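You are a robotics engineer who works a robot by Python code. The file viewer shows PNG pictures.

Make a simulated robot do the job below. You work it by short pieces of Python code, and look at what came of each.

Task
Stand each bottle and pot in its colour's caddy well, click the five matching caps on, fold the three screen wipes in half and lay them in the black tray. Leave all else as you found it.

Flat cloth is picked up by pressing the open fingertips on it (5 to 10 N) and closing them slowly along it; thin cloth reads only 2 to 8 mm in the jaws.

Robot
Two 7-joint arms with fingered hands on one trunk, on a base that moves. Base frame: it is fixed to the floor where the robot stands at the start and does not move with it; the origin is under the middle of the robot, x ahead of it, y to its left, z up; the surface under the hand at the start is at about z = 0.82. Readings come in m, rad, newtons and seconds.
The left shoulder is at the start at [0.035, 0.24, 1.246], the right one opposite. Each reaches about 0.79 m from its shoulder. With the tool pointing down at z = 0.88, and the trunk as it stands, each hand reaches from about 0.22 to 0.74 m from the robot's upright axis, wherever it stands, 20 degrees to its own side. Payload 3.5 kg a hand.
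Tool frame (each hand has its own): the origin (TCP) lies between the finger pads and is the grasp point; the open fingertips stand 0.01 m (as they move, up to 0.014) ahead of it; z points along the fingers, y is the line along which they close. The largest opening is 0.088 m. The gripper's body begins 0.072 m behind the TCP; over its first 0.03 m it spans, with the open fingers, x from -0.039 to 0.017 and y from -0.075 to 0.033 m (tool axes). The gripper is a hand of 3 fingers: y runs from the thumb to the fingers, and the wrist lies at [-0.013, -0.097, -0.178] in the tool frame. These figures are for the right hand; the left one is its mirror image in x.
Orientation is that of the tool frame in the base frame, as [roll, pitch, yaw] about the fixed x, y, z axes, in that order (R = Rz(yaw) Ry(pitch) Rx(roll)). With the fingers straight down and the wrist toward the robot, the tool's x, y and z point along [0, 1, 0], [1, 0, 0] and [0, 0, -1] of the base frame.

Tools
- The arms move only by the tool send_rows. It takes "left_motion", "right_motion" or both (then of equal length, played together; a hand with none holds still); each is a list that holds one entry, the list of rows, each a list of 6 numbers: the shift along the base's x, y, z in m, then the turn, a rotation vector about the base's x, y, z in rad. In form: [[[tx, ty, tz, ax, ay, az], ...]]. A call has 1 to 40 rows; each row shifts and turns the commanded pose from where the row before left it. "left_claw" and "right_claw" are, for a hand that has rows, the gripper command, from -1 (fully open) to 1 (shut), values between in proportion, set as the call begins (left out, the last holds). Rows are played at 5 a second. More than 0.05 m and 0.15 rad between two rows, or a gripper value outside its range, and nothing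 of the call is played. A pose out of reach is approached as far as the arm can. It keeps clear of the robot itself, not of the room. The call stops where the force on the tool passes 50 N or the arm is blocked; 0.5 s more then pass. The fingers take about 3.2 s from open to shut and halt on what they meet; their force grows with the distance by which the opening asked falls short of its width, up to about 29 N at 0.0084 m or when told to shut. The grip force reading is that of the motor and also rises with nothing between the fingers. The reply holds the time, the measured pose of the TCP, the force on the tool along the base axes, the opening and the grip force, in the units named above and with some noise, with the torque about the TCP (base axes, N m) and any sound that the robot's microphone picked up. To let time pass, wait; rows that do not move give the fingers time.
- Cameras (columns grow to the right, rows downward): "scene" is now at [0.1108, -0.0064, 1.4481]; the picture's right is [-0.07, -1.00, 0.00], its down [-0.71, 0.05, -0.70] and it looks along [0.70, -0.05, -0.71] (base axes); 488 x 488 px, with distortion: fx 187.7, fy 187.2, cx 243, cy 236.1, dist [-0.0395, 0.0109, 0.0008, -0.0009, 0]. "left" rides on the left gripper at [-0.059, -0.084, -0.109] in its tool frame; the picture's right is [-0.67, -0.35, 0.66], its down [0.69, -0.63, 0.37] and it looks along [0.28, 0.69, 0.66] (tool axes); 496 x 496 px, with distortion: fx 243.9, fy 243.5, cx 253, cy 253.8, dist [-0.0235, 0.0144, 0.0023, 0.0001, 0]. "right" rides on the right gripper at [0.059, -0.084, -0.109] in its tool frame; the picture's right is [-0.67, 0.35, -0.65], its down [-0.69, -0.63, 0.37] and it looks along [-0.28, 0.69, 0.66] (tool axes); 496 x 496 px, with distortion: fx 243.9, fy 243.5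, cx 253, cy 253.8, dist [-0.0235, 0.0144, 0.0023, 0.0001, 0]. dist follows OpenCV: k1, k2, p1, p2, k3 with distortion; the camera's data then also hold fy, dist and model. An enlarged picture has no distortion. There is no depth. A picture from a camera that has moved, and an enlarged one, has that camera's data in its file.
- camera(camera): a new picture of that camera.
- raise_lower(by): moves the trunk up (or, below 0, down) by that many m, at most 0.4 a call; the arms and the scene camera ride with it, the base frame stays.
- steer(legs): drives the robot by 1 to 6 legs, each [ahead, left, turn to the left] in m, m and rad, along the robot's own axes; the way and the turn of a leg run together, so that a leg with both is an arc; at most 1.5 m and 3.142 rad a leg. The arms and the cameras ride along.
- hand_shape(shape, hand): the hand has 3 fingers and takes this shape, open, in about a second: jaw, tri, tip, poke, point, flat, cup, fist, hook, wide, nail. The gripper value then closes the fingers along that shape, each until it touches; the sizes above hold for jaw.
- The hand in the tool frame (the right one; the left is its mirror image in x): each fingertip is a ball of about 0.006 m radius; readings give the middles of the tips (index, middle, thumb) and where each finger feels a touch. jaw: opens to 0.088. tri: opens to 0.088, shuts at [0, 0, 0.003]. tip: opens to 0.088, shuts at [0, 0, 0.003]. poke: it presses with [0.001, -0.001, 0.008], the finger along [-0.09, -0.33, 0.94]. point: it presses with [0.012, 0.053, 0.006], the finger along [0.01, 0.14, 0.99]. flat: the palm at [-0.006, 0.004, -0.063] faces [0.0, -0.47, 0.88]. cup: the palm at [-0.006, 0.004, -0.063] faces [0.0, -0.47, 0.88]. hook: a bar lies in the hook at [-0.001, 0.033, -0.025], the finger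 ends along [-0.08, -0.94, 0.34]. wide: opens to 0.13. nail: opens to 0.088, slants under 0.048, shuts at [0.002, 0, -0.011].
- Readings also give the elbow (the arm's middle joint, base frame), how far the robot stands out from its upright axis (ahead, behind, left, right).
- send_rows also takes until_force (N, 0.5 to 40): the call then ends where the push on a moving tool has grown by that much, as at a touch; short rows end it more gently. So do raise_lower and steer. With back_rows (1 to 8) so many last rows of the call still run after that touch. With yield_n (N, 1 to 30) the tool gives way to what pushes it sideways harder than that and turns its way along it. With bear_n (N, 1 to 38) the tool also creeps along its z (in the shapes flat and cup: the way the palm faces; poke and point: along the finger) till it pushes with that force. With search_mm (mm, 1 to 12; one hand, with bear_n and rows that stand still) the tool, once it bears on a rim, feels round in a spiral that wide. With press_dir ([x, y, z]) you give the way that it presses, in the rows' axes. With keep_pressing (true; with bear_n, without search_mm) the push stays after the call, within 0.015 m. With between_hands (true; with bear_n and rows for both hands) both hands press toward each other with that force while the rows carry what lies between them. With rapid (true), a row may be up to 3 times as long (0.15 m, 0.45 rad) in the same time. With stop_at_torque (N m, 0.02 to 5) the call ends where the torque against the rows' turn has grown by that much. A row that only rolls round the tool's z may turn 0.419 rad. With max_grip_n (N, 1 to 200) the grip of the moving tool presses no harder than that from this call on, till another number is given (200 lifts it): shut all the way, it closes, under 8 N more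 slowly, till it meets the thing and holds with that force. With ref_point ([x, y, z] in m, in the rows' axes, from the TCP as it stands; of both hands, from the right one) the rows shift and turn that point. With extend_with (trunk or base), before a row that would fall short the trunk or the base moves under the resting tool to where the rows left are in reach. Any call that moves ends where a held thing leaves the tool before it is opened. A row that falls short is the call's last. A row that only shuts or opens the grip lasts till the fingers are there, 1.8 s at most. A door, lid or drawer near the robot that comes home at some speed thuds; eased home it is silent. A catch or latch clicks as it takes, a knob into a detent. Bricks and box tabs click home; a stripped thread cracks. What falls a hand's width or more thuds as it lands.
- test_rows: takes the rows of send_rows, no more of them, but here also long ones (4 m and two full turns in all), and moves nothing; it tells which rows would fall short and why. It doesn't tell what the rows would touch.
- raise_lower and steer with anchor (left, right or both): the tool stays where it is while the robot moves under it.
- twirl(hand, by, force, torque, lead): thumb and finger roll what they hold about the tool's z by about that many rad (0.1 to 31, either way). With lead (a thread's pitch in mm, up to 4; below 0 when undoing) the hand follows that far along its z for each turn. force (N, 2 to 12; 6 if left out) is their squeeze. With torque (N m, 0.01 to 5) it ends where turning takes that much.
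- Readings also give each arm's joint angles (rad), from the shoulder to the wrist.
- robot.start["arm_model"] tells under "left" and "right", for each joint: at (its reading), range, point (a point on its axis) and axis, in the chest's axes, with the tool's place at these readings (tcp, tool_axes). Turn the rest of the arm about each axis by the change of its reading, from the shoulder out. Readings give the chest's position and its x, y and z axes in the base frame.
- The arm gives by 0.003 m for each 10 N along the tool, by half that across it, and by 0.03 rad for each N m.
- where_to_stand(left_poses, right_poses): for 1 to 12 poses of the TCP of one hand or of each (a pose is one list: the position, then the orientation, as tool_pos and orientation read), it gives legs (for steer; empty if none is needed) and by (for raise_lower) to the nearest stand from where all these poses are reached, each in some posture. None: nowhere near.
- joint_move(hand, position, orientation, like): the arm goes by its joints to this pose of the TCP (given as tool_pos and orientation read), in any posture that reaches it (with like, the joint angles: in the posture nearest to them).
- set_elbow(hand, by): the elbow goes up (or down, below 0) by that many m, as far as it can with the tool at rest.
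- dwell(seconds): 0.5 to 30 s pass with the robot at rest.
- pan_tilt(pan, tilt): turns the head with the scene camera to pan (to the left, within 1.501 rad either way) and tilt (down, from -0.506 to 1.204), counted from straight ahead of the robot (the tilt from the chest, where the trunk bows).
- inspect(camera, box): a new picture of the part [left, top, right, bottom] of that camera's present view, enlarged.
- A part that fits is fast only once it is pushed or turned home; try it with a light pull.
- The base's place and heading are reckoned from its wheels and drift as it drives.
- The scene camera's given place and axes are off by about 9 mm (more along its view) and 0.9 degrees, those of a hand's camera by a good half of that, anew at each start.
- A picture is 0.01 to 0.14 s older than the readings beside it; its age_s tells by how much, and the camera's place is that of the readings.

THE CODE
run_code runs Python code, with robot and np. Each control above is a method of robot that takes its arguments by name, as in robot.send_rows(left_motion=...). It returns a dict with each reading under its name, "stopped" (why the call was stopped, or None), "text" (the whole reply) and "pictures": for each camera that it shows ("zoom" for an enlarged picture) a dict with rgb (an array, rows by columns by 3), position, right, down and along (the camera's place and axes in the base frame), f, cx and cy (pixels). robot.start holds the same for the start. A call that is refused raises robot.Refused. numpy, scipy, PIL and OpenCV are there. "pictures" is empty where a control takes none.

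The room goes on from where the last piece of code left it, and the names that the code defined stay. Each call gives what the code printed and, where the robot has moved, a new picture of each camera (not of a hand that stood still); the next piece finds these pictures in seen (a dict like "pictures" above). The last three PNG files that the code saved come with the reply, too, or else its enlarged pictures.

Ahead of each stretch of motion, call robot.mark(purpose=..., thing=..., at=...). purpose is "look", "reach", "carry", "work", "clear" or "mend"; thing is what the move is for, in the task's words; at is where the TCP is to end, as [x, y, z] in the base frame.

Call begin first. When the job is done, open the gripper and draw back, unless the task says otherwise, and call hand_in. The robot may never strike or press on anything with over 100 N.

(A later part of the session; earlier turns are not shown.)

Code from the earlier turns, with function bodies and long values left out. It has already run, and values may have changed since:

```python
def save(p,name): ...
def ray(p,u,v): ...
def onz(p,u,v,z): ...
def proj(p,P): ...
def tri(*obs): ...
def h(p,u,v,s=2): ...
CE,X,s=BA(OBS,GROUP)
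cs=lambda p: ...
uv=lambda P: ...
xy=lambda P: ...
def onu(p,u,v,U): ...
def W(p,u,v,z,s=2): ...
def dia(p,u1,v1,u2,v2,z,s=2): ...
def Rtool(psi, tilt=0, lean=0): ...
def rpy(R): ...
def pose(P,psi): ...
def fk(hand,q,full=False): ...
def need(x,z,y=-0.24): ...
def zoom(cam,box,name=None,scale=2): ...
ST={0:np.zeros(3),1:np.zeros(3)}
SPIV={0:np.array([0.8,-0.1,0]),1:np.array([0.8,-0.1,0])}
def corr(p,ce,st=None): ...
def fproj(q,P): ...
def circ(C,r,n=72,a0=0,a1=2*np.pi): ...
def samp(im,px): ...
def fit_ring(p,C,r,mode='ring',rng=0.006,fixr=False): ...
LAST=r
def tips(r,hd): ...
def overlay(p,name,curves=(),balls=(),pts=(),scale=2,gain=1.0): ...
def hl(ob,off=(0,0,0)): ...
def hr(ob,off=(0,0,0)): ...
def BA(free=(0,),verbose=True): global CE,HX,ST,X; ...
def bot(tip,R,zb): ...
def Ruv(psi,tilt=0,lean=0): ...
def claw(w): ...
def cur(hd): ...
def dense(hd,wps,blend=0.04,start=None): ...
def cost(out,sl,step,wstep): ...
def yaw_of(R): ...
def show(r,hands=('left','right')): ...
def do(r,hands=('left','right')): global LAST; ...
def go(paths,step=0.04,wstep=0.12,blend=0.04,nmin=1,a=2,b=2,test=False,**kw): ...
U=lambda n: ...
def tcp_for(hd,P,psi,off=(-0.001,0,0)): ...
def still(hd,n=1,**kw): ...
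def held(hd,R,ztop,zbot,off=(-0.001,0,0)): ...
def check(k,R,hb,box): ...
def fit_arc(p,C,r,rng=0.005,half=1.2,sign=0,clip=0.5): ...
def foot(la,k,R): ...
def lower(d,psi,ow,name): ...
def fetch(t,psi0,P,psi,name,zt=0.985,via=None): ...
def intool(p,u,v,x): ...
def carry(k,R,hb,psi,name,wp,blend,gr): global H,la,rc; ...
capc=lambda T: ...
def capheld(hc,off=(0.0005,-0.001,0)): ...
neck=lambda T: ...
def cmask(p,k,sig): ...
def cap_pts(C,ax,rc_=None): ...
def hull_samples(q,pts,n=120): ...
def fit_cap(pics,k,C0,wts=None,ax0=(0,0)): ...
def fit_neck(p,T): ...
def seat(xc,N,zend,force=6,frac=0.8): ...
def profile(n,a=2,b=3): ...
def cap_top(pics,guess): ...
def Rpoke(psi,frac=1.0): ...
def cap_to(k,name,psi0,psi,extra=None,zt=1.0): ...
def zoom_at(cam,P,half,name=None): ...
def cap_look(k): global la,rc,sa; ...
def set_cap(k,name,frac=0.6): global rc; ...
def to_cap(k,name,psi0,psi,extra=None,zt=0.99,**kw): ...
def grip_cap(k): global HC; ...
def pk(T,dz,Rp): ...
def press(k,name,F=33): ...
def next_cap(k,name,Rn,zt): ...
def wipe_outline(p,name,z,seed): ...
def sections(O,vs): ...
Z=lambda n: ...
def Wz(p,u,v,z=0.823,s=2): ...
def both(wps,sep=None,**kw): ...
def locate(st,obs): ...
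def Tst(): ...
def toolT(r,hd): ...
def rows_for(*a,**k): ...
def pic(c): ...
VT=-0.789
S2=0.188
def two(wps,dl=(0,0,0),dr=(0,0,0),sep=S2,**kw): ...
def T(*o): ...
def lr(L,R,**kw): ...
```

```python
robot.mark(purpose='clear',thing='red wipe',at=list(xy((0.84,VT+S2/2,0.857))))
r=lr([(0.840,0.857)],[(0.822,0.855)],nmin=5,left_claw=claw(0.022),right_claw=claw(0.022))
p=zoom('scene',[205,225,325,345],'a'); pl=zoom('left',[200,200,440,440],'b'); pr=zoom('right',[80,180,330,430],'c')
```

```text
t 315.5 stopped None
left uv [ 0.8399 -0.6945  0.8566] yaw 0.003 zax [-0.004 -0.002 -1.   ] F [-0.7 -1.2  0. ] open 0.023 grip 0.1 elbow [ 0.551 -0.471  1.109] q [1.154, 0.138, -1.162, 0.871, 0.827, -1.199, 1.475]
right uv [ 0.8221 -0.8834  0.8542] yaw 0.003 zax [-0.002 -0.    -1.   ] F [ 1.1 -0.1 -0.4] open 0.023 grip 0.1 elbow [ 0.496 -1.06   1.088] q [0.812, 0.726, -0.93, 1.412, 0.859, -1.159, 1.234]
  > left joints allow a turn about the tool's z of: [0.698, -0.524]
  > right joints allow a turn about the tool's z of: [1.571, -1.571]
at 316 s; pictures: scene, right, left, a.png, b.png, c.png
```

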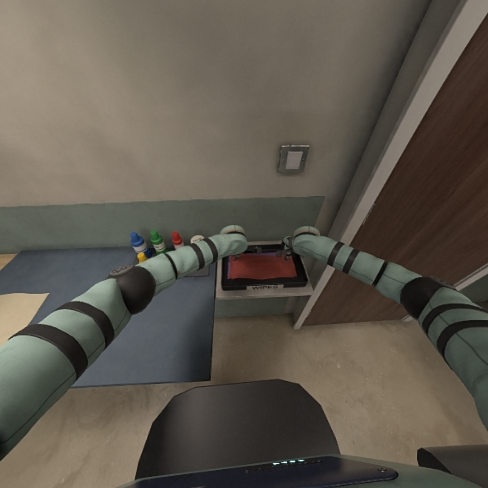

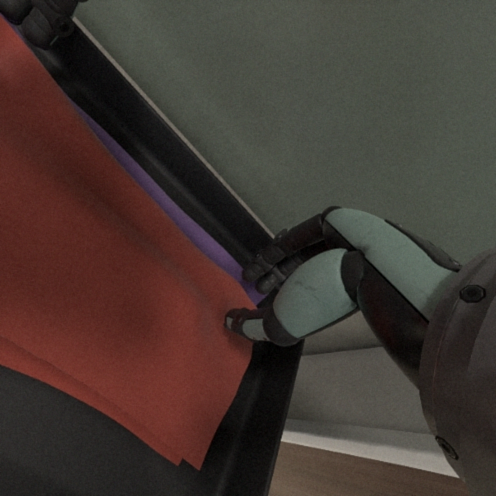

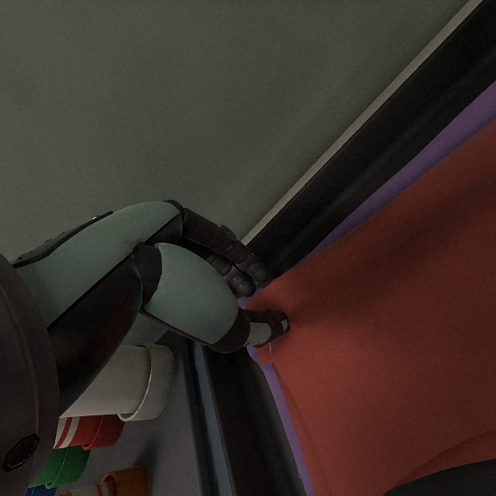

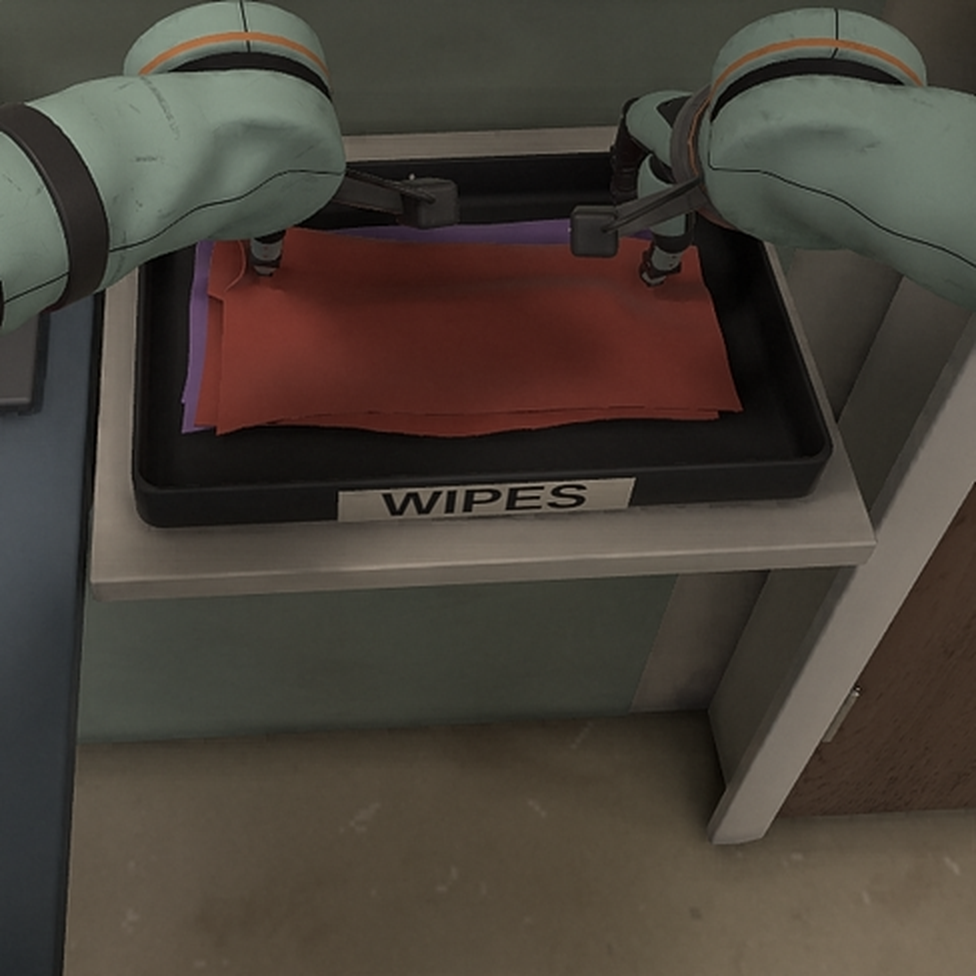

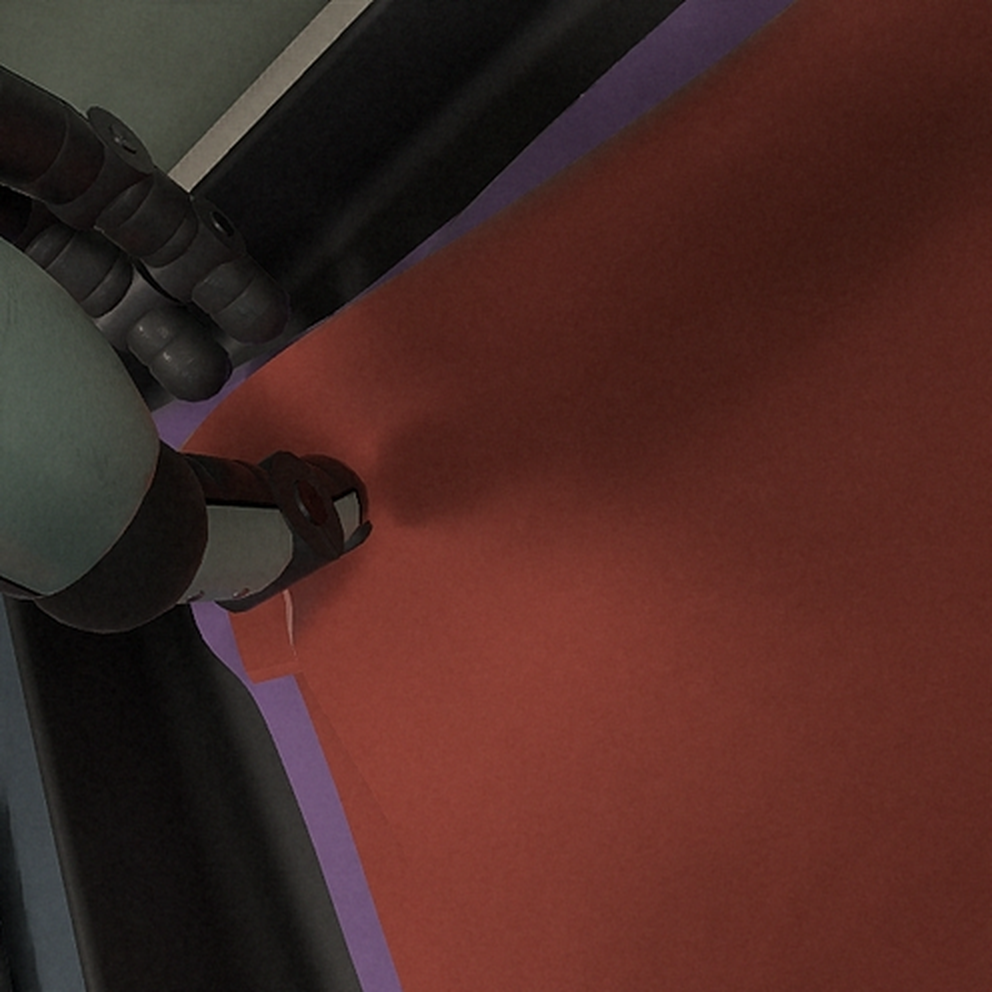

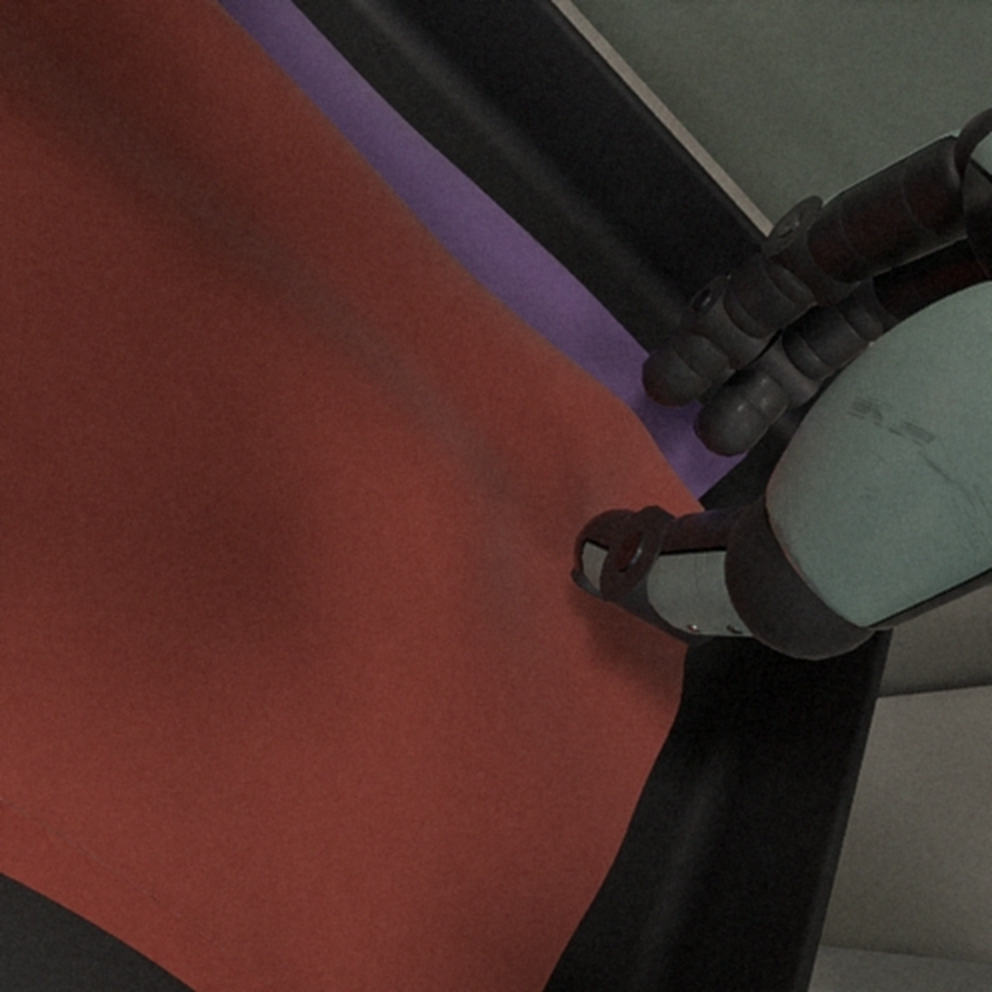

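```python
robot.mark(purpose='clear',thing='red wipe',at=list(xy((0.598,-0.342,0.91))))
RL=Ruv(0,tilt=0.015); RR=Ruv(0,tilt=0.02)
paths={'left':[((0.842,-0.695,0.89),Ruv(0)),((0.80,-0.695,0.93),Ruv(0)),((0.66,-0.66,0.935),RL),((0.60,-0.47,0.92),RL),((0.598,-0.342,0.905),RL)],
       'right':[((0.826,-0.883,0.89),Ruv(0)),((0.79,-0.883,0.93),Ruv(0)),((0.66,-0.848,0.935),RR),((0.60,-0.66,0.92),RR),((0.598,-0.532,0.905),RR)]}
r=go(paths,step=0.04,blend=0.03,a=3,b=2)
p=zoom('scene',[205,225,325,345],'a')
```

```text
t 320.1 stopped None
left uv [ 0.5978 -0.3425  0.9048] yaw 0.001 zax [ 0.02   0.002 -1.   ] F [-1.4 -1.  -1.2] open 0.023 grip 0.0 elbow [ 0.339 -0.135  1.228] q [0.485, 1.566, -1.073, 2.313, 0.592, -0.981, 1.703]
right uv [ 0.5981 -0.5321  0.9056] yaw 0.003 zax [ 0.023  0.    -1.   ] F [-0.2 -0.7  1.7] open 0.023 grip 0.0 elbow [ 0.502 -0.826  1.049] q [0.944, -0.058, -1.25, 1.59, 0.935, -2.222, 2.321]
  > left joints allow a turn about the tool's z of: [0.524, -1.047]
  > right joints allow a turn about the tool's z of: [0.349, -3.142]
at 320 s; pictures: scene, right, left, a.png
```

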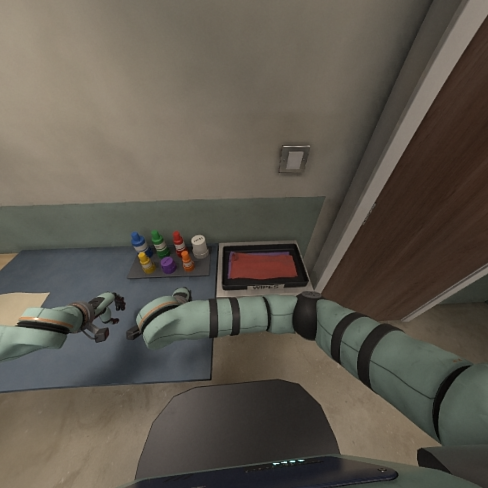

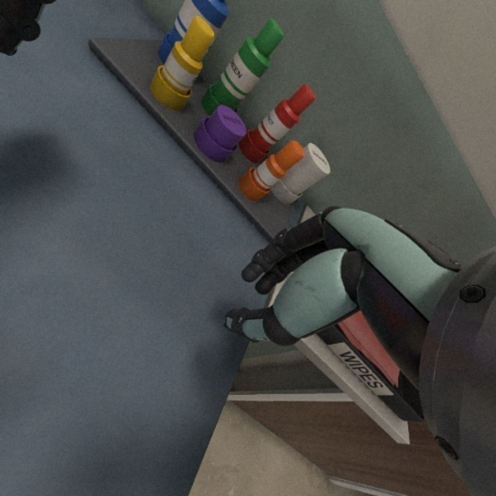

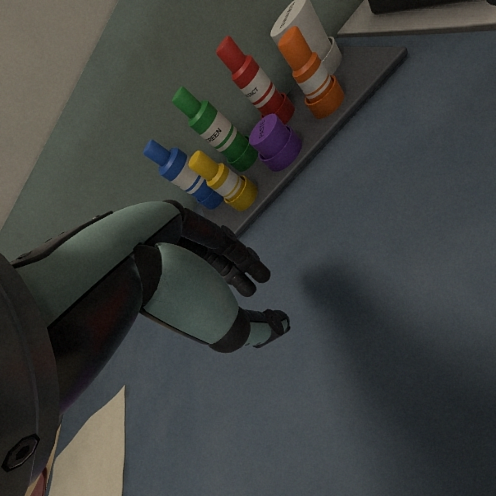

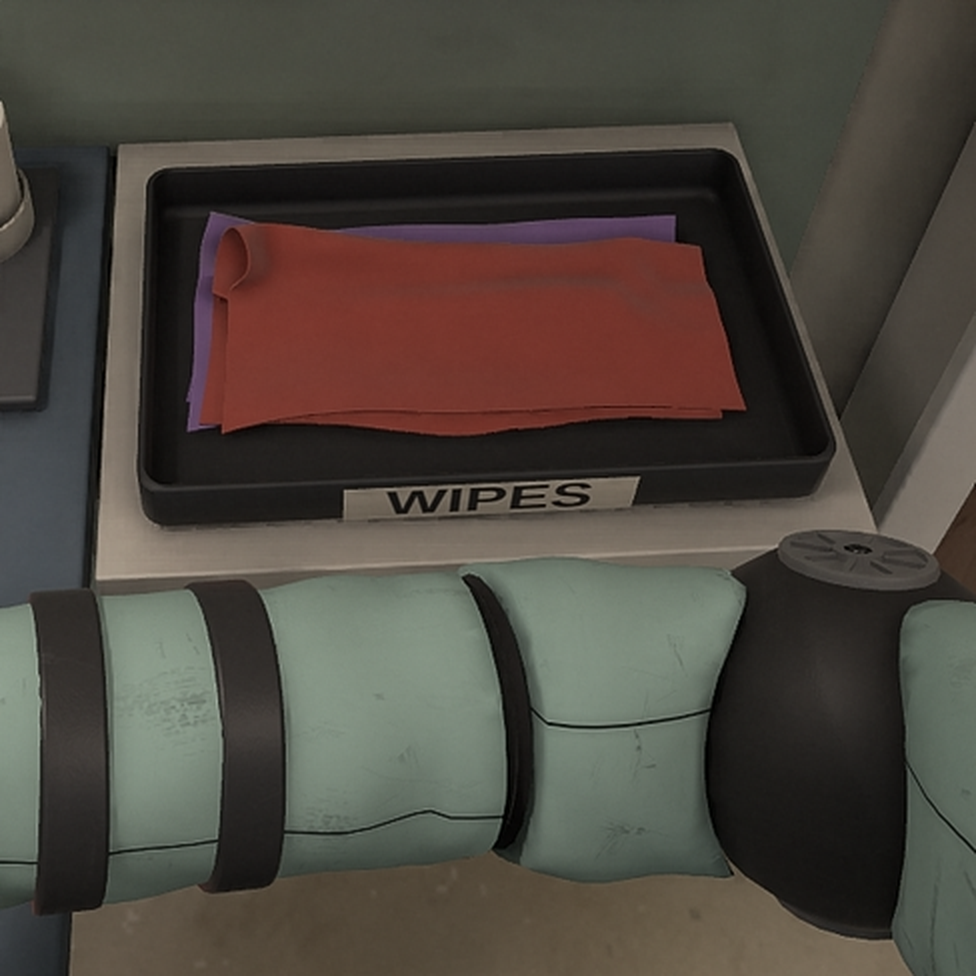

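```python
robot.mark(purpose='reach',thing='beige wipe',at=list(xy((0.598,0.211,0.905))))
r=do(robot.steer(legs=[[0.0,0.556,0]]))
print(r['robot x, y, heading'] if 'robot x, y, heading' in r else [l for l in r['text'].split('\n') if 'heading' in l])
p=zoom('scene',[60,215,260,415],'a')
```

```text
t 323.9 stopped None
left uv [0.5931 0.1959 0.9048] yaw 0.003 zax [ 0.02   0.002 -1.   ] F [-1.4 -1.6 -0.1] open 0.023 grip 0.1 elbow [0.334 0.403 1.228] q [0.485, 1.566, -1.073, 2.314, 0.593, -0.984, 1.705]
right uv [0.5938 0.0069 0.9051] yaw 0.005 zax [ 0.023  0.    -1.   ] F [ 0.9 -0.3 -0.9] open 0.023 grip 0.1 elbow [ 0.499 -0.288  1.049] q [0.944, -0.058, -1.25, 1.59, 0.934, -2.22, 2.321]
[0.2602, -0.0917, 0.17]
at 324 s; pictures: scene, right, left, a.png
```

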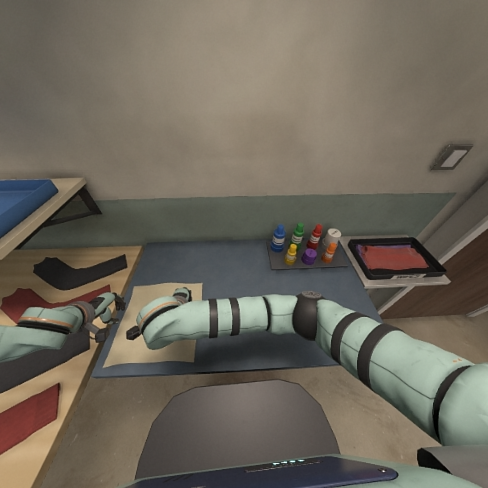

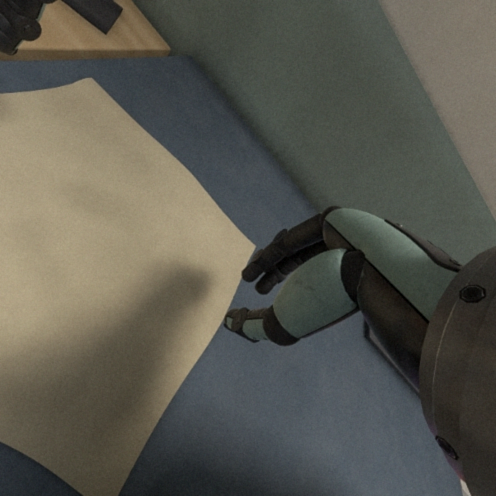

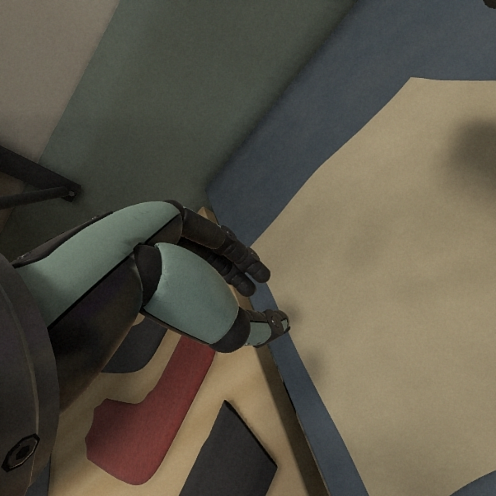

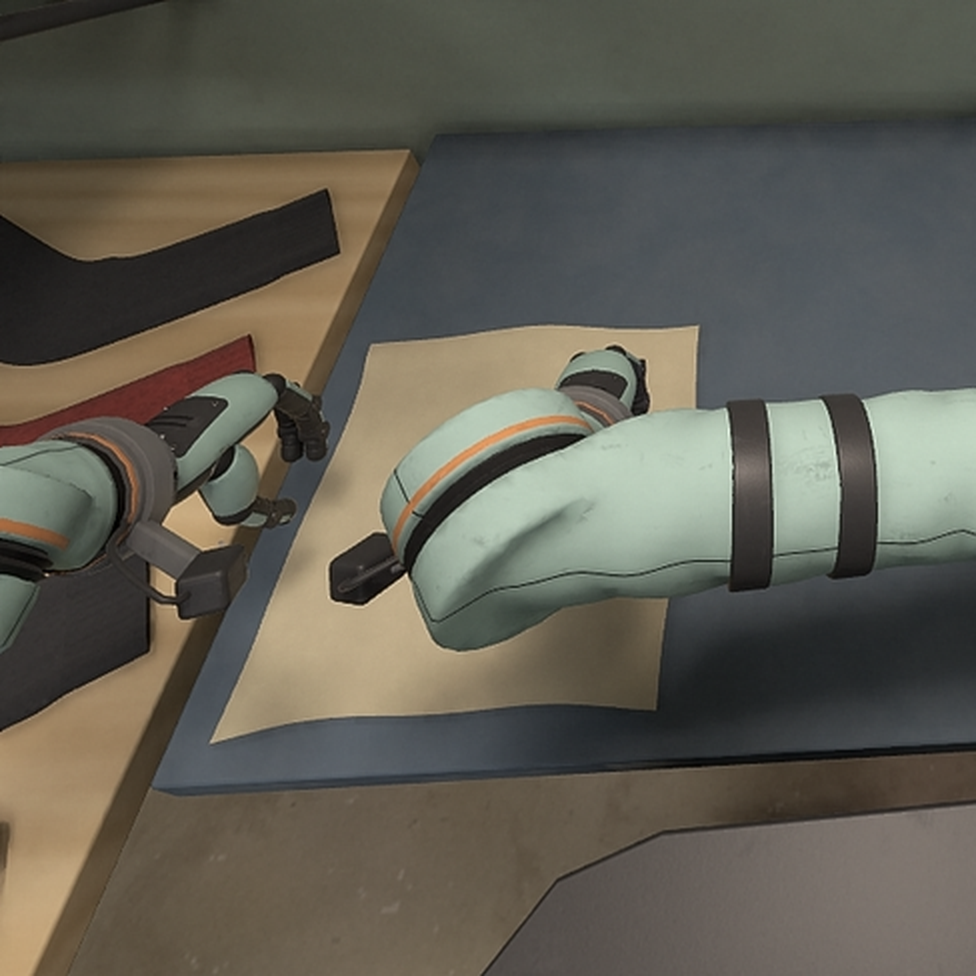

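```python
STAND=3; ST[3]=np.zeros(3); SPIV[3]=xy((0.6,0.11,0))
p=zoom('scene',[60,215,260,415],'a')
locate(3,[(h(p,370,345),X['bw_fl']),(h(p,700,325),X['bw_fr']),(h(p,211,744),X['bw_nl']),(h(p,656,710),X['bw_nr'])])
for nm,(a,b) in dict(fl=(370,345),fr=(700,325),nl=(211,744),nr=(656,710)).items(): print(nm,Wz(p,a,b,0.8225))
qr=pic('right'); ql=pic('left')
print('R cam fr',uv(onz(cs(qr),256,246,0.8225)),'fl',uv(onz(cs(qr),91,77,0.8225)))
print('L cam fr',uv(onz(cs(ql),411,77,0.8225)))
O=wipe_outline(p,'beige',0.824,(0.52,0.17))
for v in (0.23,0.21,0.19,0.04,0.02,0.0):
    s=O[np.abs(O[:,1]-v)<0.004]; print(v,s[s[:,0]<0.50,0].mean(),s[s[:,0]>0.70,0].mean())
show(LAST,('left','right'))
```

```text
stand 3 [-0.0078  0.0021  0.0038] [-0.0073  0.0033  0.    ] [ 0.4 -0.2  0.   0.3 -0.8  0.2  0.3 -0.5]
fl [0.7231 0.2413 0.8225]
fr [ 0.7254 -0.009   0.8225]
nl [0.4717 0.2416 0.8225]
nr [ 0.4723 -0.0065  0.8225]
R cam fr [ 0.7255 -0.009   0.8225] fl [0.7238 0.2414 0.8225]
L cam fr [ 0.7263 -0.0102  0.8225]
0.23 0.4750902399061856 0.7218976868639446
0.21 0.47877457670758894 0.7224466137858756
0.19 0.48068291961188003 0.7237831165653823
0.04 0.4795750773554466 0.7146200527813088
0.02 0.47686503283143994 0.721401389488626
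0.0 0.4735096606678346 0.7230473805764929
t 323.9 stopped None
left uv [0.5861 0.2051 0.9048] yaw 0.006 zax [ 0.02   0.002 -1.   ] F [-1.4 -1.6 -0.1] open 0.023 grip 0.1 elbow [0.334 0.403 1.228] q [0.485, 1.566, -1.073, 2.314, 0.593, -0.984, 1.705]
right uv [0.5874 0.016  0.9051] yaw 0.008 zax [ 0.023  0.    -1.   ] F [ 0.9 -0.3 -0.9] open 0.023 grip 0.1 elbow [ 0.499 -0.288  1.049] q [0.944, -0.058, -1.25, 1.59, 0.934, -2.22, 2.321]
at 324 s; pictures: a.png
```

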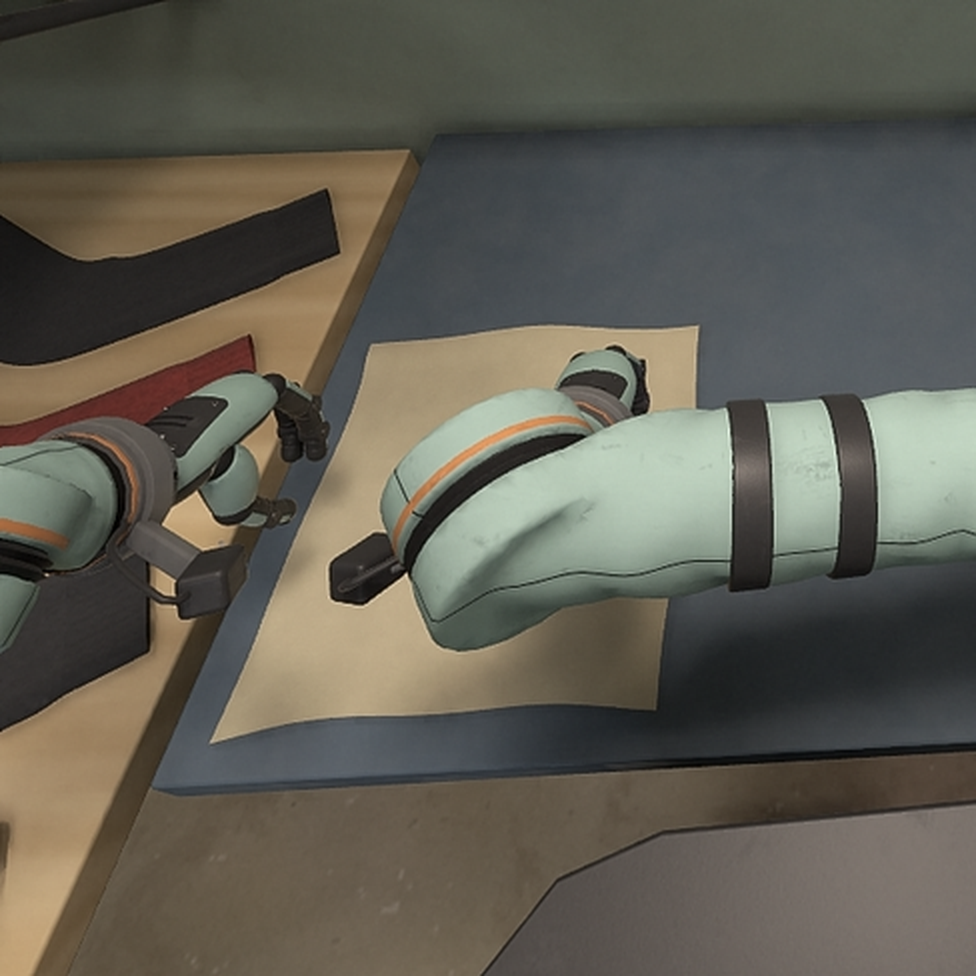

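```python
PL=np.array([0.600,0.210]); PR=np.array([0.600,0.023])
RL=Ruv(-0.003,tilt=0.012); RR=Ruv(-0.003,tilt=0.016)
robot.mark(purpose='reach',thing='beige wipe',at=list(xy((*PL,0.830))))
r=go({'left':[((*PL,0.865),RL),((*PL,0.8325),RL)],'right':[((*PR,0.865),RR),((*PR,0.8315),RR)]},step=0.018,blend=0.015,a=1,b=3,left_claw=claw(0.057),right_claw=claw(0.057))
r=do(robot.send_rows(left_motion=Z(6),right_motion=Z(6),bear_n=8))
for hd in ('left','right'): print(r[hd+'_fingertips'],r[hd+'_ft_torque'],[np.round(uv(t),4) for t in tips(LAST,hd)])
p0=zoom('scene',[80,265,220,395],'a')
```

```text
t 325.7 stopped None
left uv [0.6002 0.2093 0.8323] yaw -0.005 zax [ 0.016 -0.    -1.   ] F [-0.7 -1.8 -0.5] open 0.0559 grip 0.1 elbow [0.344 0.393 1.171] q [0.426, 1.377, -1.115, 2.084, 0.431, -0.887, 1.66]
right uv [0.6001 0.0225 0.8314] yaw -0.001 zax [ 0.016 -0.003 -1.   ] F [1.8 0.6 1.3] open 0.0562 grip 0.1 elbow [ 0.522 -0.271  1.087] q [1.138, -0.07, -1.562, 1.344, 0.955, -1.801, 2.393]
  > left joints allow a turn about the tool's z of: [5.236, -1.745]
  > right joints allow a turn about the tool's z of: [0.349, -1.571]
t 327.4 stopped None
left uv [0.6003 0.2095 0.8312] yaw -0.003 zax [ 0.011  0.002 -1.   ] F [-0.5 -0.6  9.8] open 0.0595 grip 5.3 elbow [0.346 0.392 1.17 ] q [0.431, 1.372, -1.119, 2.073, 0.442, -0.883, 1.649]
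right uv [0.5994 0.0228 0.8302] yaw -0.001 zax [ 0.011 -0.002 -1.   ] F [ 3.5 -0.2  8.6] open 0.0593 grip 0.0 elbow [ 0.521 -0.27   1.086] q [1.136, -0.073, -1.56, 1.332, 0.953, -1.789, 2.382]
  > left_mean force: [-0.3, -1.17, 7.27]
  > right_mean force: [1.74, 0.28, 5.77]
  > left joints allow a turn about the tool's z of: [5.236, -1.745]
  > right joints allow a turn about the tool's z of: [0.349, -1.571]
[[-0.0052, 0.0335, 0.0039], [0.0093, 0.0341, 0.0032], [0.0, -0.0351, 0.0027]] [0.05, 0.0, 0.03] [array([0.6338, 0.2042, 0.8276]), array([0.6344, 0.2187, 0.8284]), array([0.5652, 0.2096, 0.8281])]
[[0.0051, 0.0339, 0.0037], [-0.0091, 0.0345, 0.0026], [-0.0001, -0.0342, 0.0032]] [0.18, 0.51, 0.25] [array([0.6334, 0.0278, 0.8268]), array([0.6339, 0.0136, 0.828 ]), array([0.5652, 0.0227, 0.8266])]
at 327 s; pictures: scene, right, left, a.png
```

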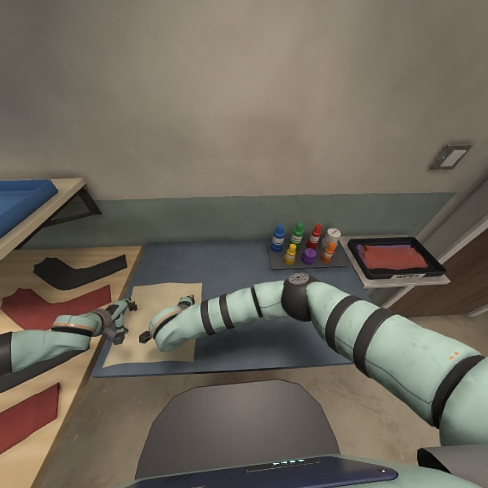

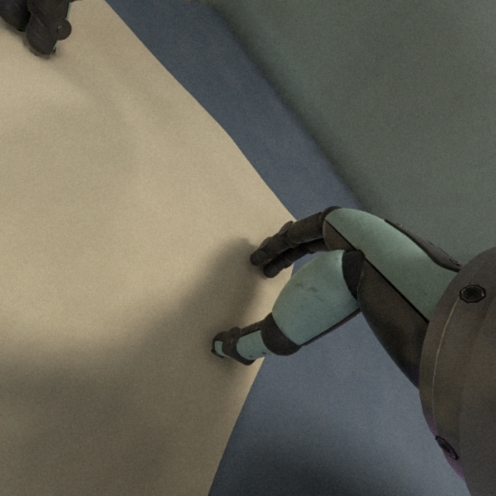

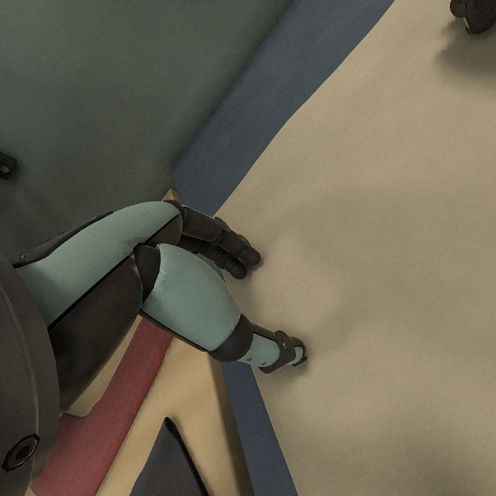

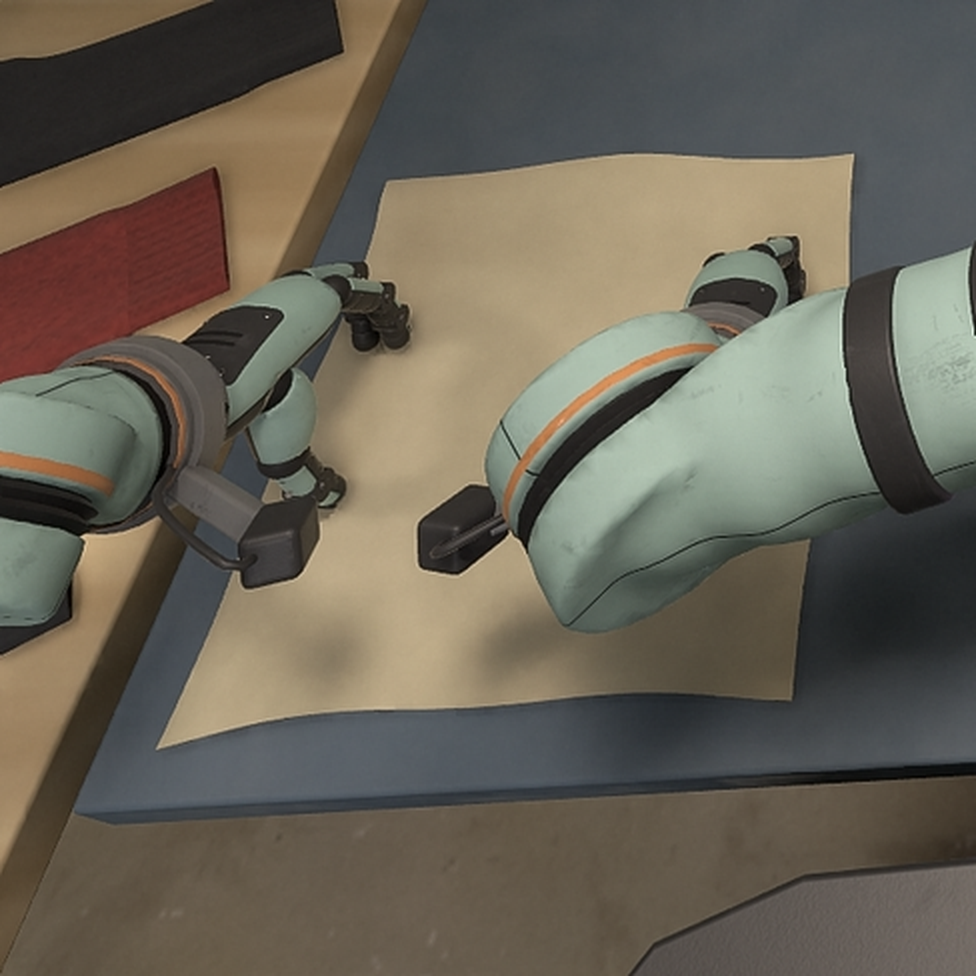

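```python
robot.mark(purpose='work',thing='beige wipe',at=list(xy((*PL,0.830))))
r=do(robot.send_rows(left_motion=Z(11),right_motion=Z(11),bear_n=8,left_claw=1,right_claw=1,max_grip_n=200))
for hd in ('left','right'): print(r[hd+'_fingertips'],[np.round(uv(t),4) for t in tips(LAST,hd)])
p=zoom('scene',[80,265,220,395],'a'); zoom('left',[200,230,360,390],'b'); zoom('right',[160,230,320,390],'c')
O=wipe_outline(p,'beige',0.824,(0.53,0.15))
for v in (0.23,0.21,0.19,0.04,0.02,0.0):
    s=O[np.abs(O[:,1]-v)<0.004]; print(v,s[:,0].min(),s[:,0].max())
```

```text
t 332.1 stopped None
left uv [0.6008 0.2096 0.8314] yaw -0.003 zax [ 0.018 -0.    -1.   ] F [-2.   1.3  8. ] open 0.0 grip 28.7 elbow [0.344 0.393 1.169] q [0.422, 1.372, -1.112, 2.077, 0.429, -0.883, 1.656]
right uv [0.6017 0.023  0.8327] yaw -0.003 zax [ 0.02  -0.002 -1.   ] F [ 5.9 -0.8 10.3] open 0.0 grip 29.4 elbow [ 0.522 -0.27   1.087] q [1.136, -0.072, -1.557, 1.337, 0.948, -1.799, 2.388]
  > left_mean force: [-0.93, 1.39, 8.5]
  > right_mean force: [4.14, 0.21, 9.55]
  > left joints allow a turn about the tool's z of: [5.236, -1.745]
  > right joints allow a turn about the tool's z of: [0.349, -1.571]
[[-0.0048, 0.0068, 0.0037], [0.0091, -0.0025, -0.0002], [-0.0026, -0.0005, 0.0002]] [array([0.6076, 0.2048, 0.8278]), array([0.5983, 0.2187, 0.8316]), array([0.6003, 0.207 , 0.8312])]
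[[0.0055, 0.0015, 0.0029], [-0.0094, -0.0024, 0.0014], [0.0026, -0.0112, 0.0022]] [array([0.6033, 0.0285, 0.8298]), array([0.5993, 0.0136, 0.8313]), array([0.5905, 0.0257, 0.8303])]
0.23 0.4951512590656488 0.7105828745766728
0.21 0.49876040909036673 0.7107448024236974
0.19 0.5016877190905611 0.7107775364048158
0.04 0.6752316393065332 0.6991929980243067
0.02 0.6454844411795136 0.695668811753971
0.0 0.6487348989683844 0.6943754934946955
at 332 s; pictures: scene, right, left, a.png, b.png, c.png
```

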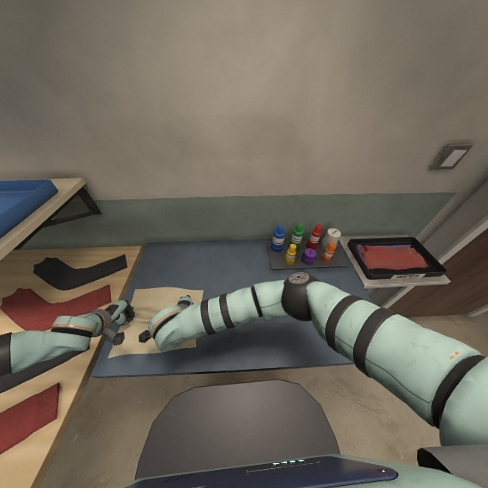

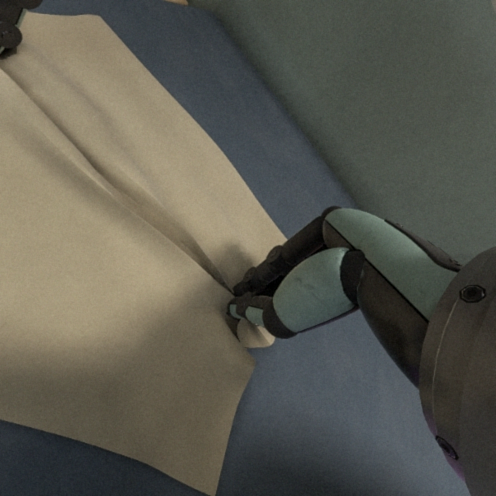

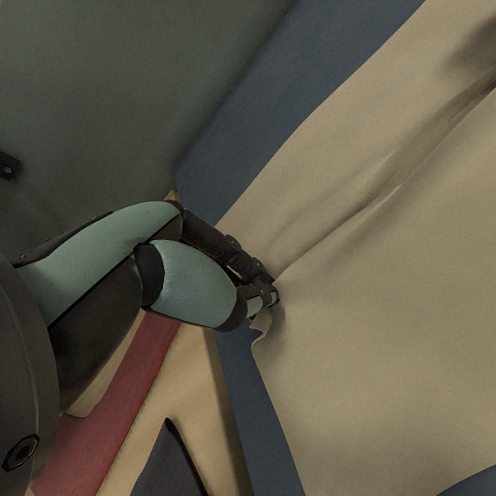

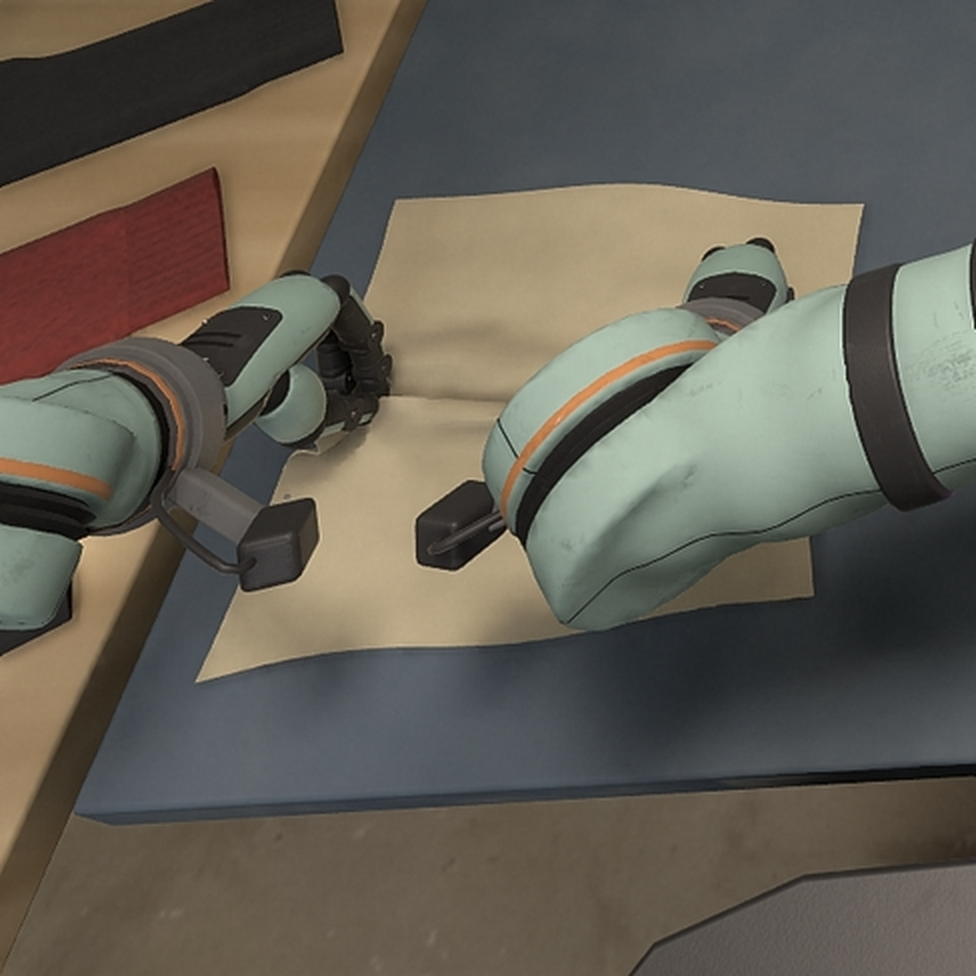

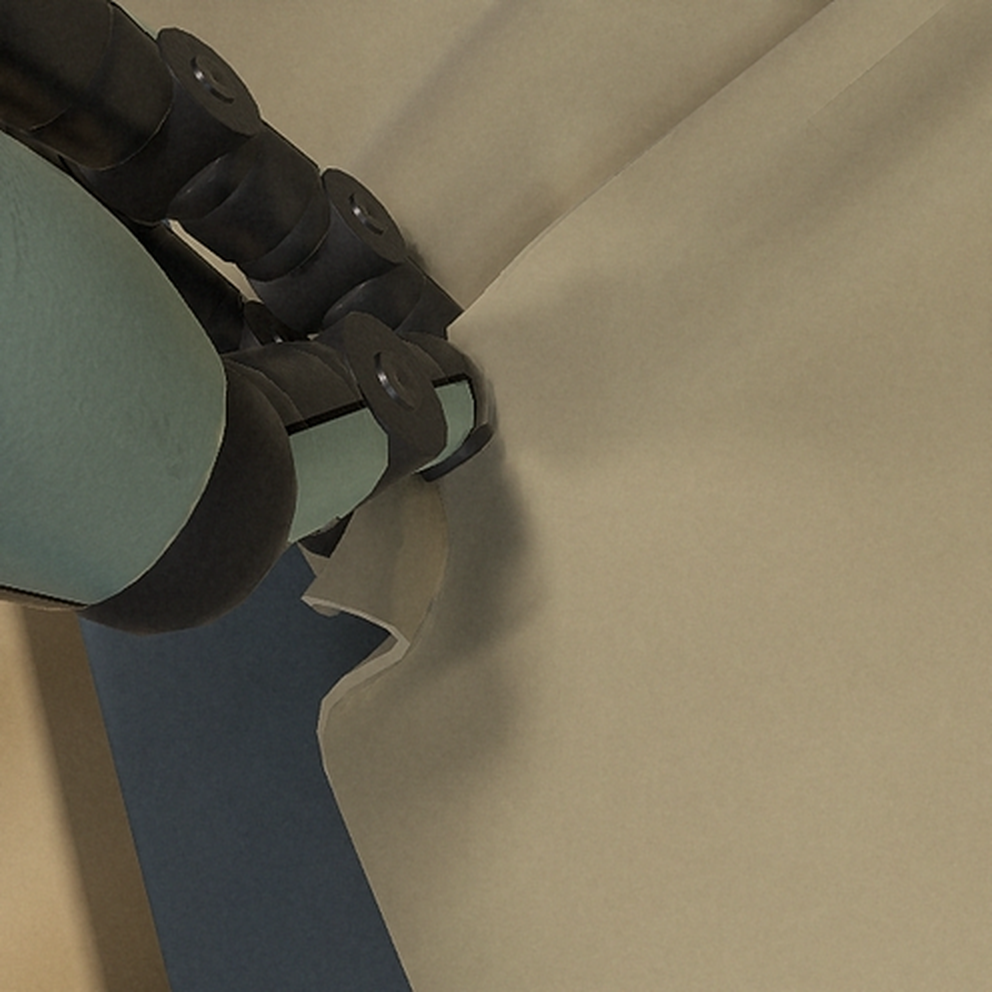

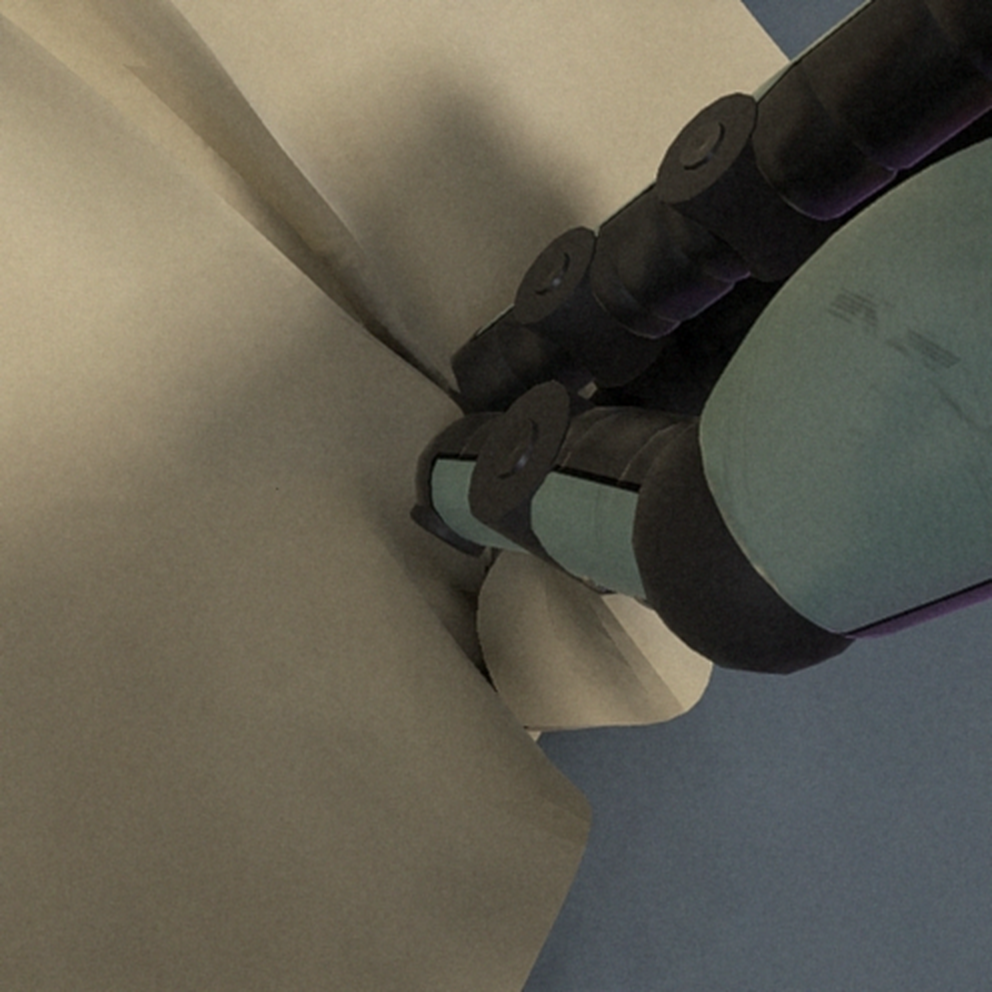

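```python
print(Wz(p,815,596,0.823))
robot.mark(purpose='work',thing='beige wipe',at=list(xy((0.60,0.21,0.975))))
rows=[[[0,0,z,0,0,0] for z in (0.006,0.01,0.012,0.012)]]
r=do(robot.send_rows(left_motion=rows,right_motion=rows))
for hd in ('left','right'): print(r[hd+'_fingertips'])
p=zoom('scene',[80,265,220,395],'a')
```

```text
[ 0.51   -0.0112  0.823 ]
t 333.3 stopped None
left uv [0.6001 0.2096 0.8693] yaw -0.003 zax [ 0.013 -0.    -1.   ] F [-0.7 -2.2  0.5] open 0.0 grip 29.1 elbow [0.342 0.398 1.199] q [0.464, 1.466, -1.089, 2.18, 0.539, -0.923, 1.646]
right uv [0.6    0.0226 0.8696] yaw -0.001 zax [ 0.016 -0.004 -1.   ] F [-0.6 -0.6  0.2] open 0.0 grip 28.9 elbow [ 0.536 -0.274  1.105] q [1.203, -0.037, -1.513, 1.447, 1.065, -1.915, 2.443]
  > left joints allow a turn about the tool's z of: [0.524, -1.222]
  > right joints allow a turn about the tool's z of: [0.524, -1.396]
[[-0.0048, 0.0068, 0.0037], [0.0091, -0.0025, -0.0002], [-0.0026, -0.0005, 0.0002]]
[[0.0055, 0.0015, 0.0029], [-0.0086, -0.0037, 0.002], [0.0026, -0.0112, 0.0022]]
at 333 s; pictures: scene, right, left, a.png
```

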